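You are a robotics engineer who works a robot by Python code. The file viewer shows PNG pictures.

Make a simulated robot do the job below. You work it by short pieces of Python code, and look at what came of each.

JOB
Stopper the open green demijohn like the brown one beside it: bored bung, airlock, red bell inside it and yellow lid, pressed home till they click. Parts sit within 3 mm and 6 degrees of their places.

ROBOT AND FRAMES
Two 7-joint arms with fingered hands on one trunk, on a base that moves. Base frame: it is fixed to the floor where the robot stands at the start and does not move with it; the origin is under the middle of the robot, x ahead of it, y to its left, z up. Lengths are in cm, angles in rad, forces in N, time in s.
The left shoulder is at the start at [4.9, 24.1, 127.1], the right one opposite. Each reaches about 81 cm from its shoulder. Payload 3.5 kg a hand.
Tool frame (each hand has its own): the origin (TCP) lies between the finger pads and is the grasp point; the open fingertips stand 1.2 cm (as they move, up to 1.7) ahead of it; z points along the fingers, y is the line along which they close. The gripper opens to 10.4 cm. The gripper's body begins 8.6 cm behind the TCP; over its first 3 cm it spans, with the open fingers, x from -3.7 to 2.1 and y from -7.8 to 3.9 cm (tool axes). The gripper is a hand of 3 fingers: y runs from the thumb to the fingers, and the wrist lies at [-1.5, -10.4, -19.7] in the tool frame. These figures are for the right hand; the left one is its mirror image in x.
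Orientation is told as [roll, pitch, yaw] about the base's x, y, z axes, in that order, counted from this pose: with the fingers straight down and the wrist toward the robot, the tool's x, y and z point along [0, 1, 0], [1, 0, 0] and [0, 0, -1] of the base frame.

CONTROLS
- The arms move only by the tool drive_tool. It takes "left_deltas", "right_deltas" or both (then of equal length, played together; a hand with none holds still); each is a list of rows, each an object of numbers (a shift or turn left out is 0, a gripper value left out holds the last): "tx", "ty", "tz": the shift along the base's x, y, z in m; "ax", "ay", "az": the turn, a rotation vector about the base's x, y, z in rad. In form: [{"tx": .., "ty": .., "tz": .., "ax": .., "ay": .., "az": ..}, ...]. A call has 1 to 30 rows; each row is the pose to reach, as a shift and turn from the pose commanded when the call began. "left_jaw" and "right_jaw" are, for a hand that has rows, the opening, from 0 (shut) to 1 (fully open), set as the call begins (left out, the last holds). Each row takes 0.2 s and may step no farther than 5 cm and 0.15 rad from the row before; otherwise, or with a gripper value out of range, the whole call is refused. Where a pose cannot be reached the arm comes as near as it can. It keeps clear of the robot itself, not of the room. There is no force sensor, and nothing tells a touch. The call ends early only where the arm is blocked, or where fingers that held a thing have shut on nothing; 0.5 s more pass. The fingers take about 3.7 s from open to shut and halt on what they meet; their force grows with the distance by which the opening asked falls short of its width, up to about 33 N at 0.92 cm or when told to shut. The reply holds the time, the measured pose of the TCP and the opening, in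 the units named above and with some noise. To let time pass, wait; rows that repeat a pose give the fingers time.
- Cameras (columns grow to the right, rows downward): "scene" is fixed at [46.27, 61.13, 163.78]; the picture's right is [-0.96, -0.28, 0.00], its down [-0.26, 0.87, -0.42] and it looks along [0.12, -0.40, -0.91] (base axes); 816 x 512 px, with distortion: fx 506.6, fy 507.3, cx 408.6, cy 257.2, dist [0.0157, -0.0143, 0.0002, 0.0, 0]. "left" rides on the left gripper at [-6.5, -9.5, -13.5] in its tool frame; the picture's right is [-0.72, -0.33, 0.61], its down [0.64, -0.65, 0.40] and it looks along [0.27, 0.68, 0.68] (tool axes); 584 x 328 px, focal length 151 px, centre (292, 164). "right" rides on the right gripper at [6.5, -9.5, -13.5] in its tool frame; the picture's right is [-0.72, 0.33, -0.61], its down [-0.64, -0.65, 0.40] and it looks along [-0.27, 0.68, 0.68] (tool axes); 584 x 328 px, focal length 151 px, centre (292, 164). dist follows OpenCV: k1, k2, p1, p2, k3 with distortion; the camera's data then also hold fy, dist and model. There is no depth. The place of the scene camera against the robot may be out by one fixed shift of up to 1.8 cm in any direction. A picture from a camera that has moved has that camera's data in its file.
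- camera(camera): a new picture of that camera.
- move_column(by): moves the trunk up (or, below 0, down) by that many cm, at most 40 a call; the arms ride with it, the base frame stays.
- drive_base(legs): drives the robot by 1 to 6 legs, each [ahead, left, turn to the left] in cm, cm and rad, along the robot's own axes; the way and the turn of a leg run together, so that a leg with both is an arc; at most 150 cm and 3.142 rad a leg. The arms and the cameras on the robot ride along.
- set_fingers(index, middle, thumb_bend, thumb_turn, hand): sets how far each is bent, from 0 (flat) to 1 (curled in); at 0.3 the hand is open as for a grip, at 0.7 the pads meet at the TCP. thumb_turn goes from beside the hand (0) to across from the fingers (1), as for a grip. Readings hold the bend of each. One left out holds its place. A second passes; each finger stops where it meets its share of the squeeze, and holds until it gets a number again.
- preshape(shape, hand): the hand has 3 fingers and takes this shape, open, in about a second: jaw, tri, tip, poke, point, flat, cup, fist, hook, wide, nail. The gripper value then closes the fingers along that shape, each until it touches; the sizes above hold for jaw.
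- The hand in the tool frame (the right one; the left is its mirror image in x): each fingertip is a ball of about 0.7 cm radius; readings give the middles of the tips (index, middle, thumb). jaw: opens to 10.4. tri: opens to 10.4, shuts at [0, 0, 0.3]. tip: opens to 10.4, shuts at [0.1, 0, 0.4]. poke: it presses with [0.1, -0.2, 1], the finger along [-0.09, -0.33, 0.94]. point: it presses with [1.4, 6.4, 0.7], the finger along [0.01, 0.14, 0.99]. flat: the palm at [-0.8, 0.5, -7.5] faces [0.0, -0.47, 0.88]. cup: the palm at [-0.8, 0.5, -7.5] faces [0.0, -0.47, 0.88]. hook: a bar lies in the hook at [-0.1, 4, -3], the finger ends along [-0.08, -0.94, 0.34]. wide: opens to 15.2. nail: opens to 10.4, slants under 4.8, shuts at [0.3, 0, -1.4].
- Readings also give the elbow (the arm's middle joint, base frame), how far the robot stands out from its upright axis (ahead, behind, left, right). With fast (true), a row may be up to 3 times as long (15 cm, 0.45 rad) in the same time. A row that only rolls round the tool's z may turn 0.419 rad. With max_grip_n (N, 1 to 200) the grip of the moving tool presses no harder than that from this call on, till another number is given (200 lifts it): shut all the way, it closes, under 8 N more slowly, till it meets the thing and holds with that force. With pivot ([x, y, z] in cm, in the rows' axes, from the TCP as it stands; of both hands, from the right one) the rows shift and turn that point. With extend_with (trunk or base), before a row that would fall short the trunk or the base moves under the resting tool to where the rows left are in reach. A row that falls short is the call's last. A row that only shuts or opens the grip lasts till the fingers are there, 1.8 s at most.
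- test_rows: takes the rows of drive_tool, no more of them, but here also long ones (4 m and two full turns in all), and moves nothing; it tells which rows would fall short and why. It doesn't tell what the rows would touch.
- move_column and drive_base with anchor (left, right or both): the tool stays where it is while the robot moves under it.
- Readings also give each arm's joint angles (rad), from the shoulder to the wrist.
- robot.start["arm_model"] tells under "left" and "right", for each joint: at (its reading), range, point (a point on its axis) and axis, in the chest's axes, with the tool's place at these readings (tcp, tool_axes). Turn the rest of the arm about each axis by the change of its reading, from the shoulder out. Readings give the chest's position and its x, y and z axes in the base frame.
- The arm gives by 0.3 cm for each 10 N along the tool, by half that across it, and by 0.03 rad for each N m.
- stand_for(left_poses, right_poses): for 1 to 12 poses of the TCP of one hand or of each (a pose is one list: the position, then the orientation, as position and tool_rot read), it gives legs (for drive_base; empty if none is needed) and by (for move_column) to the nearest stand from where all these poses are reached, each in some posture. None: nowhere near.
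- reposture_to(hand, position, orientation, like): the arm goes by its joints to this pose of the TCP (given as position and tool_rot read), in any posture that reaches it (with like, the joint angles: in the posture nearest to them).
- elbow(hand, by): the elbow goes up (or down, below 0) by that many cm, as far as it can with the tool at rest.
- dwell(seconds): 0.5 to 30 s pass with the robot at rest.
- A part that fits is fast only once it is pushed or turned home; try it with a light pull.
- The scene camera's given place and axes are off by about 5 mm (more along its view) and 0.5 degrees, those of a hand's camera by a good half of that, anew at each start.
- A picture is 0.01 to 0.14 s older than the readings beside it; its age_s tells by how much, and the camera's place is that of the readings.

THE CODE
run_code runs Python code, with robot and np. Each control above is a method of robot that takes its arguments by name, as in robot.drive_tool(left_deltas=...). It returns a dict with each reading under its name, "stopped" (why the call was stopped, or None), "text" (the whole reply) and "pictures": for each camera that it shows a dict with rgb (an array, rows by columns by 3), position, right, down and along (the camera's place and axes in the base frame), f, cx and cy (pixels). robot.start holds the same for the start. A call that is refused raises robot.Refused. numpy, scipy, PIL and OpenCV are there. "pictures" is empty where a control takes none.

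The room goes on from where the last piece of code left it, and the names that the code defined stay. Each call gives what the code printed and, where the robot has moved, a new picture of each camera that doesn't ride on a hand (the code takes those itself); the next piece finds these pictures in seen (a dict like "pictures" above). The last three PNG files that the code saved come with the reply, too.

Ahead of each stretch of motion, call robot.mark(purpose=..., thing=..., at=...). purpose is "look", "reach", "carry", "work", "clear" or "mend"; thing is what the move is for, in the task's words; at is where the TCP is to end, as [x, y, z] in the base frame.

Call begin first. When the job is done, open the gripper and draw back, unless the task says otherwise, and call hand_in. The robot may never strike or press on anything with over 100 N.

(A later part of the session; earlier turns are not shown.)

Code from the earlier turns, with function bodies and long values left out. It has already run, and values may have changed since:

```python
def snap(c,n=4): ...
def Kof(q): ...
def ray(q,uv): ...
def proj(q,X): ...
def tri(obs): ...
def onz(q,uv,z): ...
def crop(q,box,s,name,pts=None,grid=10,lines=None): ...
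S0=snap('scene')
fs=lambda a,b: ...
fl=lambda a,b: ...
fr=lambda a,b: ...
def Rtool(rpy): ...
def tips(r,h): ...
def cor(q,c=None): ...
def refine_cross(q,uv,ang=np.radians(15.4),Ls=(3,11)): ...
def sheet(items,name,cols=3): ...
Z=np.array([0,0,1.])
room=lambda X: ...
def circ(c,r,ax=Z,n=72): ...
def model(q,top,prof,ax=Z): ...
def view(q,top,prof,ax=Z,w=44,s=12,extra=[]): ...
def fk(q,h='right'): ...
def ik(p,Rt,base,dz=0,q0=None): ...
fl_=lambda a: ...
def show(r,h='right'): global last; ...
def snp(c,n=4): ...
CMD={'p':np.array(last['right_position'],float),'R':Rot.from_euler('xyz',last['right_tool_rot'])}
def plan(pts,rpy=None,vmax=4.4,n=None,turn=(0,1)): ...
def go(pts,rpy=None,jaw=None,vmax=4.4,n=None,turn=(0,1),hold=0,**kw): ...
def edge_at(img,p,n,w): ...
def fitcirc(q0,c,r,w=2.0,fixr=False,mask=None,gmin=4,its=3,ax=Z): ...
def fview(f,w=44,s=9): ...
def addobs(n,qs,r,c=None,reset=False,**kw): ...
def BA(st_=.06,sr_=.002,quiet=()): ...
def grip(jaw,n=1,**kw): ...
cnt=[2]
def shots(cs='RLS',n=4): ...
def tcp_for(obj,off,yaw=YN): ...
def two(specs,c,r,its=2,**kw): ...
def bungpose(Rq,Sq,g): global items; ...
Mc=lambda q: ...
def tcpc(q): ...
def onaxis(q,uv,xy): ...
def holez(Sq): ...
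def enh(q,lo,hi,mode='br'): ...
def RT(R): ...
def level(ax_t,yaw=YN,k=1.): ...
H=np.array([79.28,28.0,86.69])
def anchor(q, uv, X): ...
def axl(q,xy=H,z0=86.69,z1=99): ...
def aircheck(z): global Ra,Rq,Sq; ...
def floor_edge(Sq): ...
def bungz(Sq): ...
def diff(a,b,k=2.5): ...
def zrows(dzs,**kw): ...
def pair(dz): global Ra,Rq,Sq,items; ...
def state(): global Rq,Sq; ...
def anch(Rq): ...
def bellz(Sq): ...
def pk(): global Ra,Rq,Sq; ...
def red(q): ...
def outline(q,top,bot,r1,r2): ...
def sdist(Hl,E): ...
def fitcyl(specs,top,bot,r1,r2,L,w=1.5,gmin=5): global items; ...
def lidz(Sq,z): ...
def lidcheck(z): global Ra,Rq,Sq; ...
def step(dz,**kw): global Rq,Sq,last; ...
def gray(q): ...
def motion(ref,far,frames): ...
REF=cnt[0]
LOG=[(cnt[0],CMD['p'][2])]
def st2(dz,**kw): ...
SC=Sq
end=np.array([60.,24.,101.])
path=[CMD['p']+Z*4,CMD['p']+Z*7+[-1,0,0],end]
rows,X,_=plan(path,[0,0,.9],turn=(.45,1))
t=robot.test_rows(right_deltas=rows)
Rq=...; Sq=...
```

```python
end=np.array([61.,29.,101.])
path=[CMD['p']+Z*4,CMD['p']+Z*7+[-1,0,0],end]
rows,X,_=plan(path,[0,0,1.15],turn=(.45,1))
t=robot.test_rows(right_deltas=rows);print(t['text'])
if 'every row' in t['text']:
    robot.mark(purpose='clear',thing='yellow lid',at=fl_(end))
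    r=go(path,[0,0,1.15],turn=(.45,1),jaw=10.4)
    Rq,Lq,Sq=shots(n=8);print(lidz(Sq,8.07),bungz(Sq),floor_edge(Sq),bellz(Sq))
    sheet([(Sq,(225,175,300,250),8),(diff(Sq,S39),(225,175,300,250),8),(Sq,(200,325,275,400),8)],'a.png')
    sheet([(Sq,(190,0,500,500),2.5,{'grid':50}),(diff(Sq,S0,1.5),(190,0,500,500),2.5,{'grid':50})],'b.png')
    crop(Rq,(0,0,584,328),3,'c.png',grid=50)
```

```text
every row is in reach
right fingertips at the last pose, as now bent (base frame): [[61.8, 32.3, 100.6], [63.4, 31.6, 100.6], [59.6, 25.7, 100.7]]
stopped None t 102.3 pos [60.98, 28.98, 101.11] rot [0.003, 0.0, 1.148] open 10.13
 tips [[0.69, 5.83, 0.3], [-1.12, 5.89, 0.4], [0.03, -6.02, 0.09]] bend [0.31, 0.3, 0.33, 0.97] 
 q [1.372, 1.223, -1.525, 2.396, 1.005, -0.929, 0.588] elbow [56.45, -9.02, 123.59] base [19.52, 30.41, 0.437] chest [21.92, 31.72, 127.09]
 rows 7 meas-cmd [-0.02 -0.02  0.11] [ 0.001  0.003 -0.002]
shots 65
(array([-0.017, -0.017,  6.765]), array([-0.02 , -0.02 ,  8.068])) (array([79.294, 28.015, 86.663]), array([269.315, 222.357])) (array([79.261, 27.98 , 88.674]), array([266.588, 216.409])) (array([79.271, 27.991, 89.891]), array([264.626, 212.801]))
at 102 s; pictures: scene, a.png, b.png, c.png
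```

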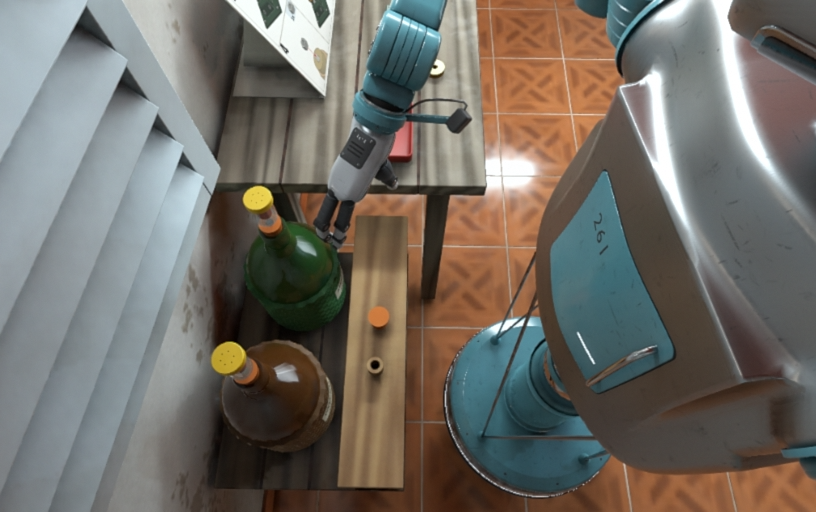

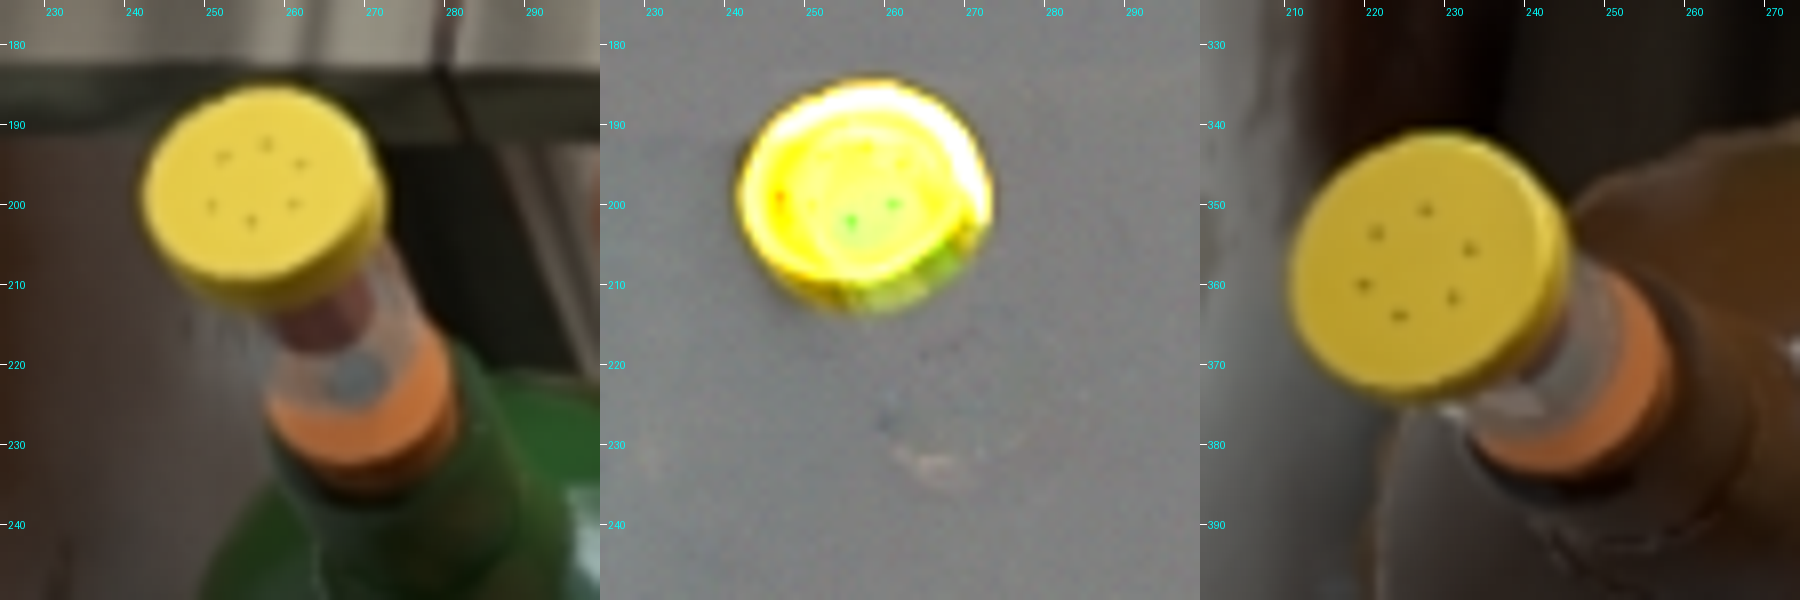

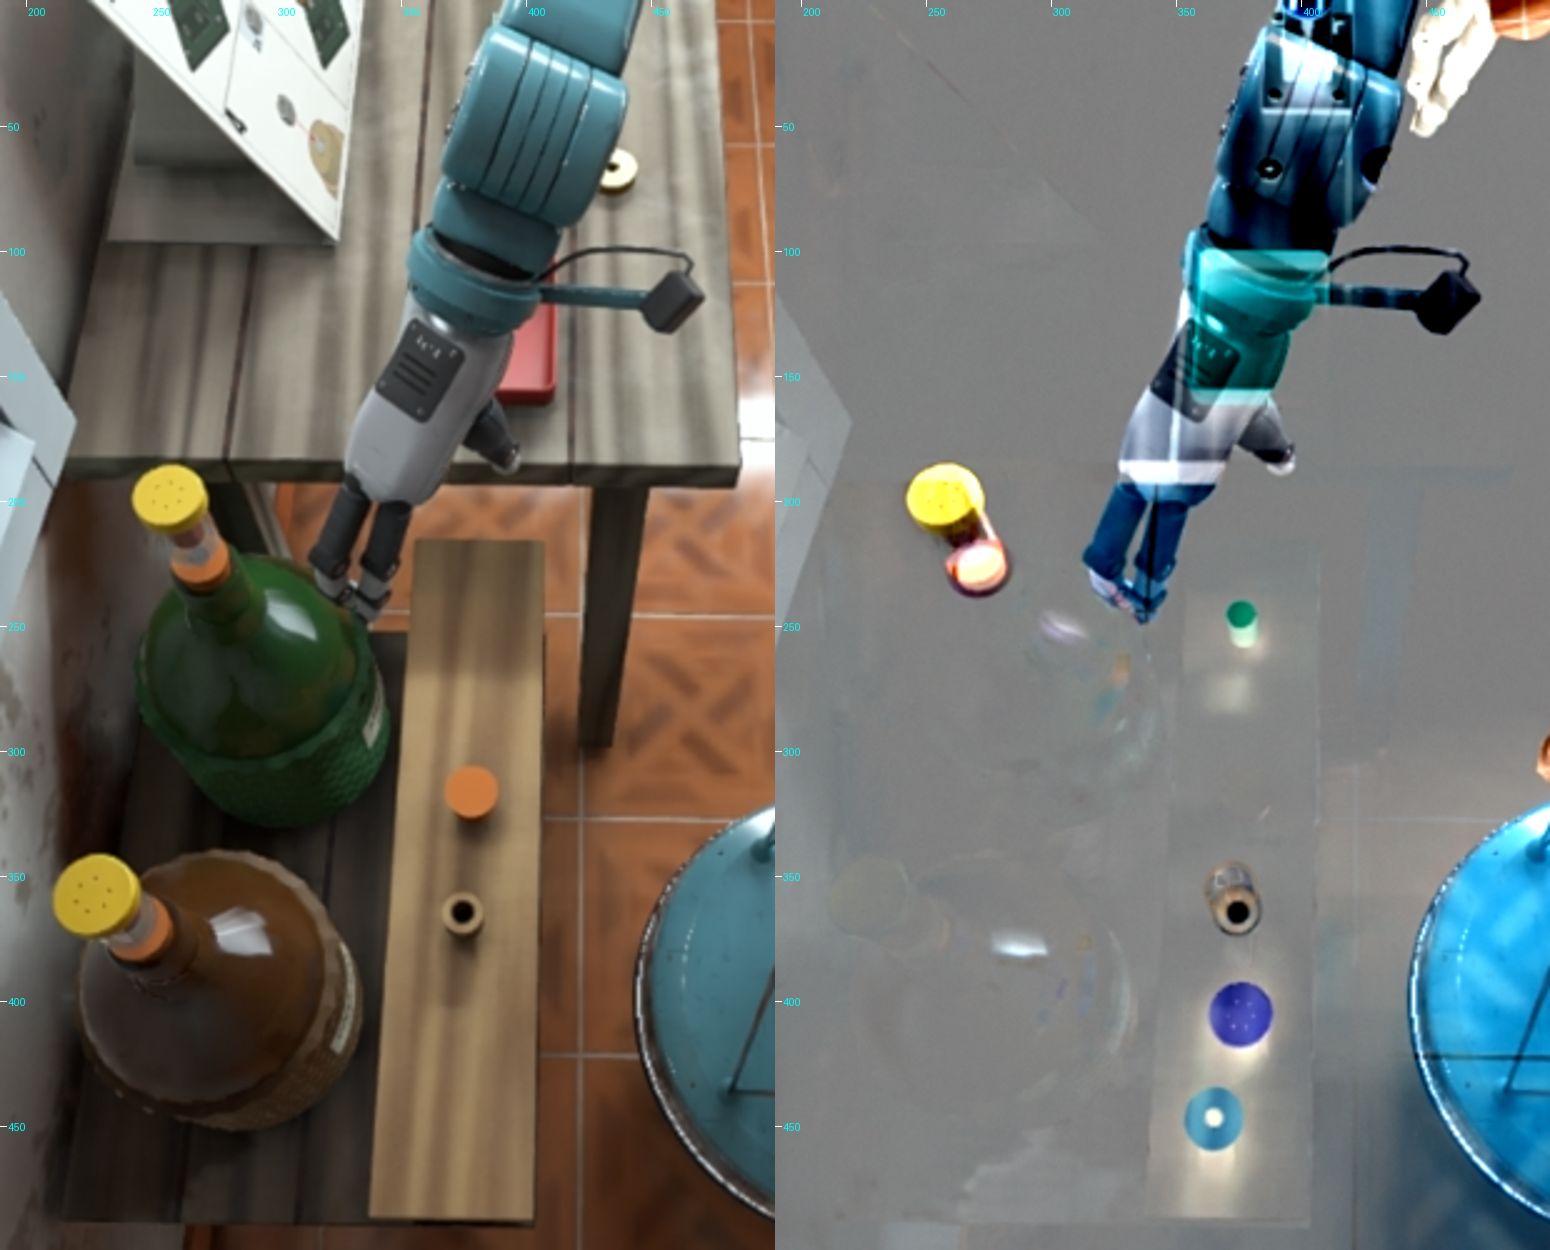

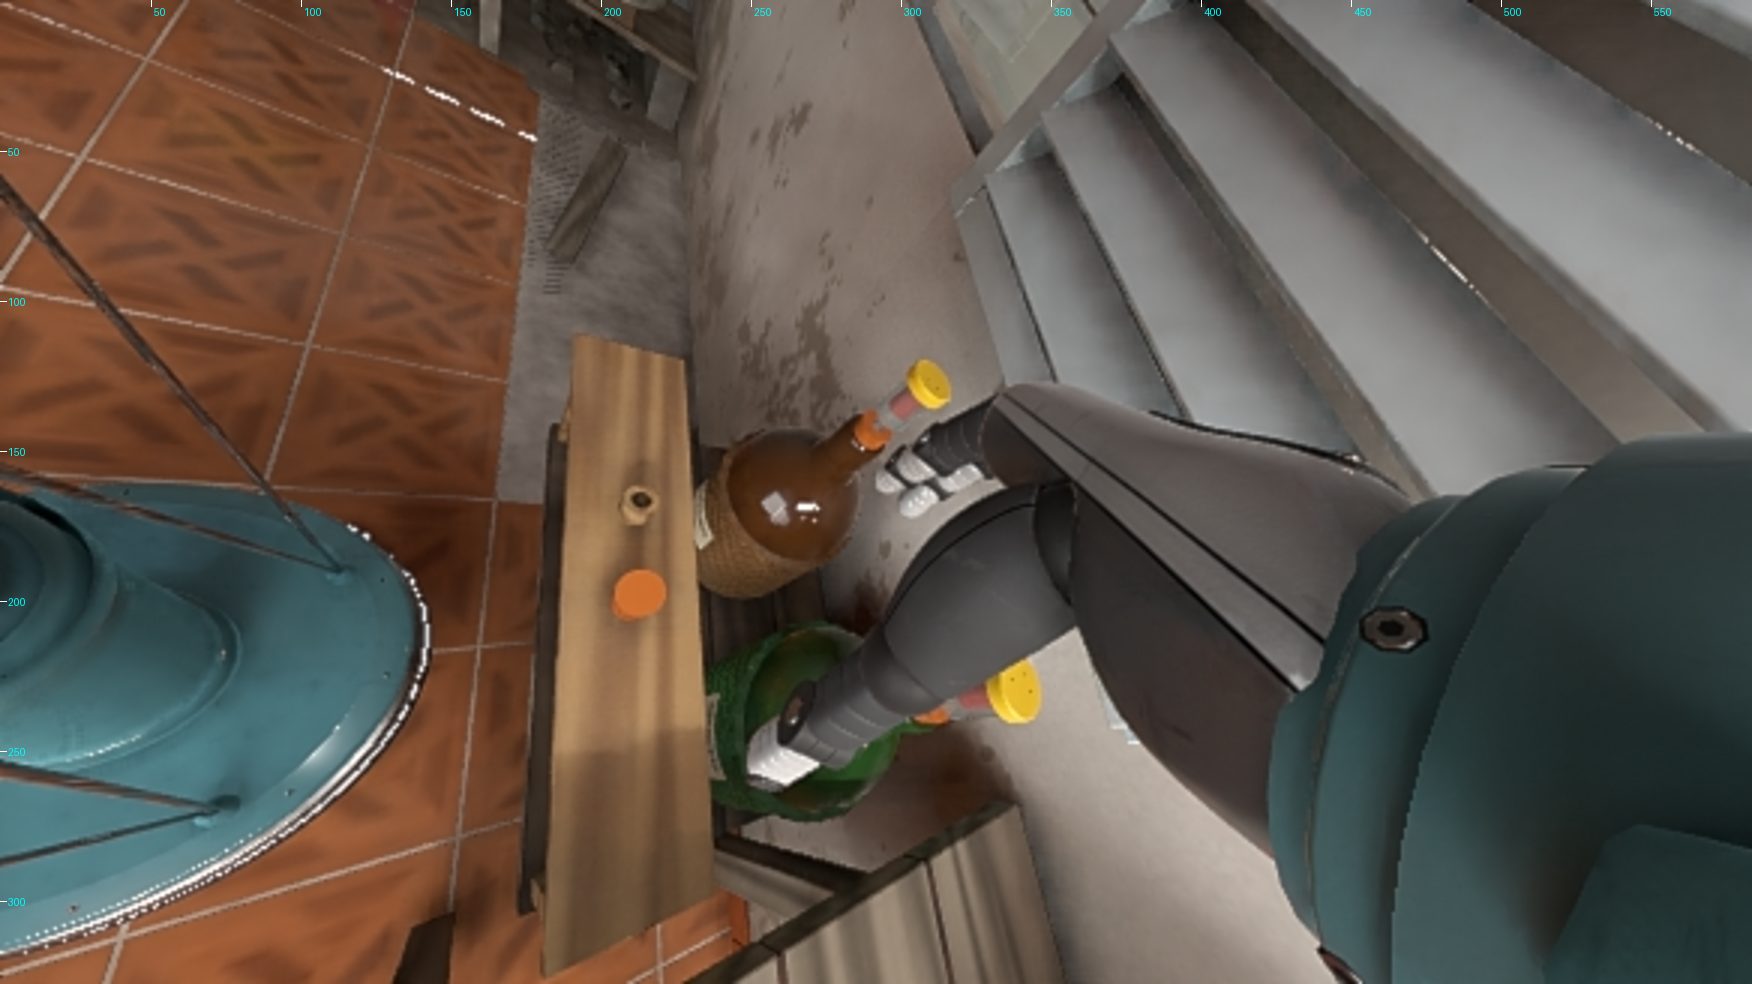

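```python
items=[]
for k in(53,61,64):
    Rb=anch(globals()['R%d'%k]);c=proj(cor(Rb),H+Z*3.15)[0]
    b_,e=two([(Rb,lambda p:p[0]<c[0]-1.5 and p[1]>c[1]-7),(Sq,lambda p:p[1]>214)],H+Z*3.15,1.11,w=1.5);print(k,'bell bottom',b_-H,e)
Rb=anch(R64)
print('lid holes',tri([(cor(Rb),np.mean([(283.9,189.4),(289,187.5),(294.9,192.5),(294,201.5),(288.5,203),(283.2,197)],0)),(cor(Sq),np.mean([(252.4,194),(257.8,192.5),(262,195),(261,200),(256,202.1),(251,200.2)],0))])[0]-H)
sheet([(Rq,(295,210,355,255),12),(Rq,(275,112,335,157),12)],'a.png')
```

```text
anchor [-0.015  0.067  0.018]
53 bell bottom [ 0.004 -0.017  3.147] [array([-0.1, -0. ]), array([-0.1, -0. ])]
anchor [-0.026  0.113  0.034]
61 bell bottom [ 0.031 -0.048  3.077] [array([-0., -0.]), array([-0., -0.])]
anchor [-0.1    0.001 -0.036]
64 bell bottom [ 0.022 -0.028  3.127] [array([-0.1, -0. ]), array([-0.1, -0. ])]
anchor [-0.1    0.001 -0.036]
lid holes [-0.026  0.003  8.062]
at 102 s; pictures: a.png
```

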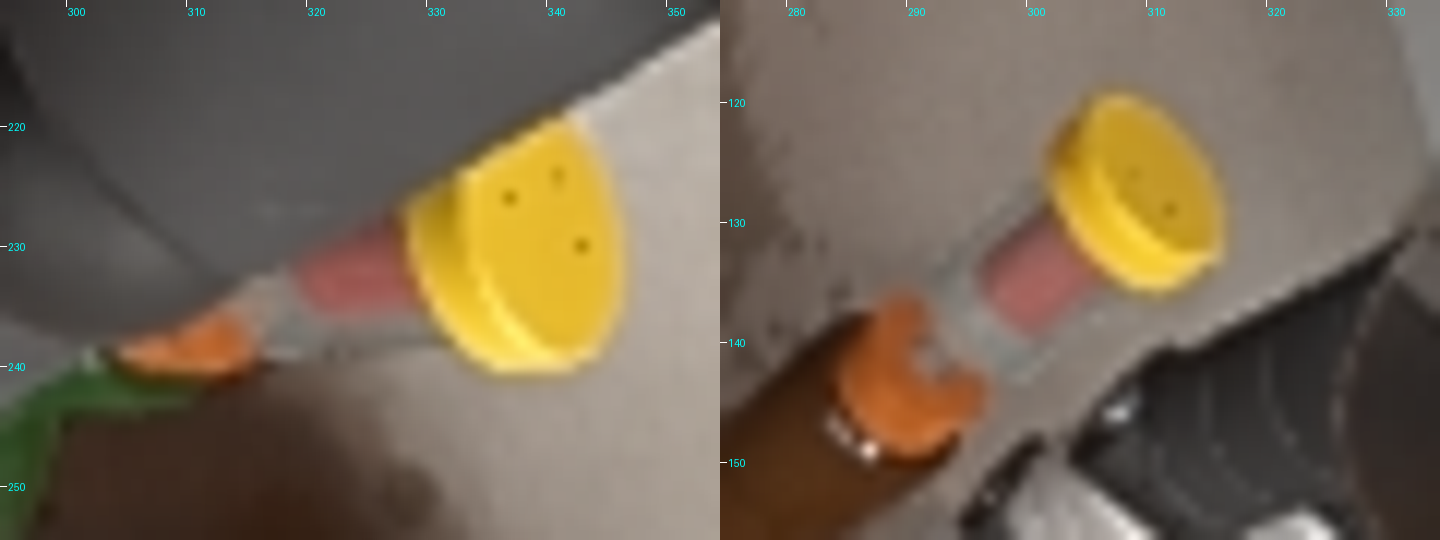

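Request:
hand_in()

```text
Handed in.
```

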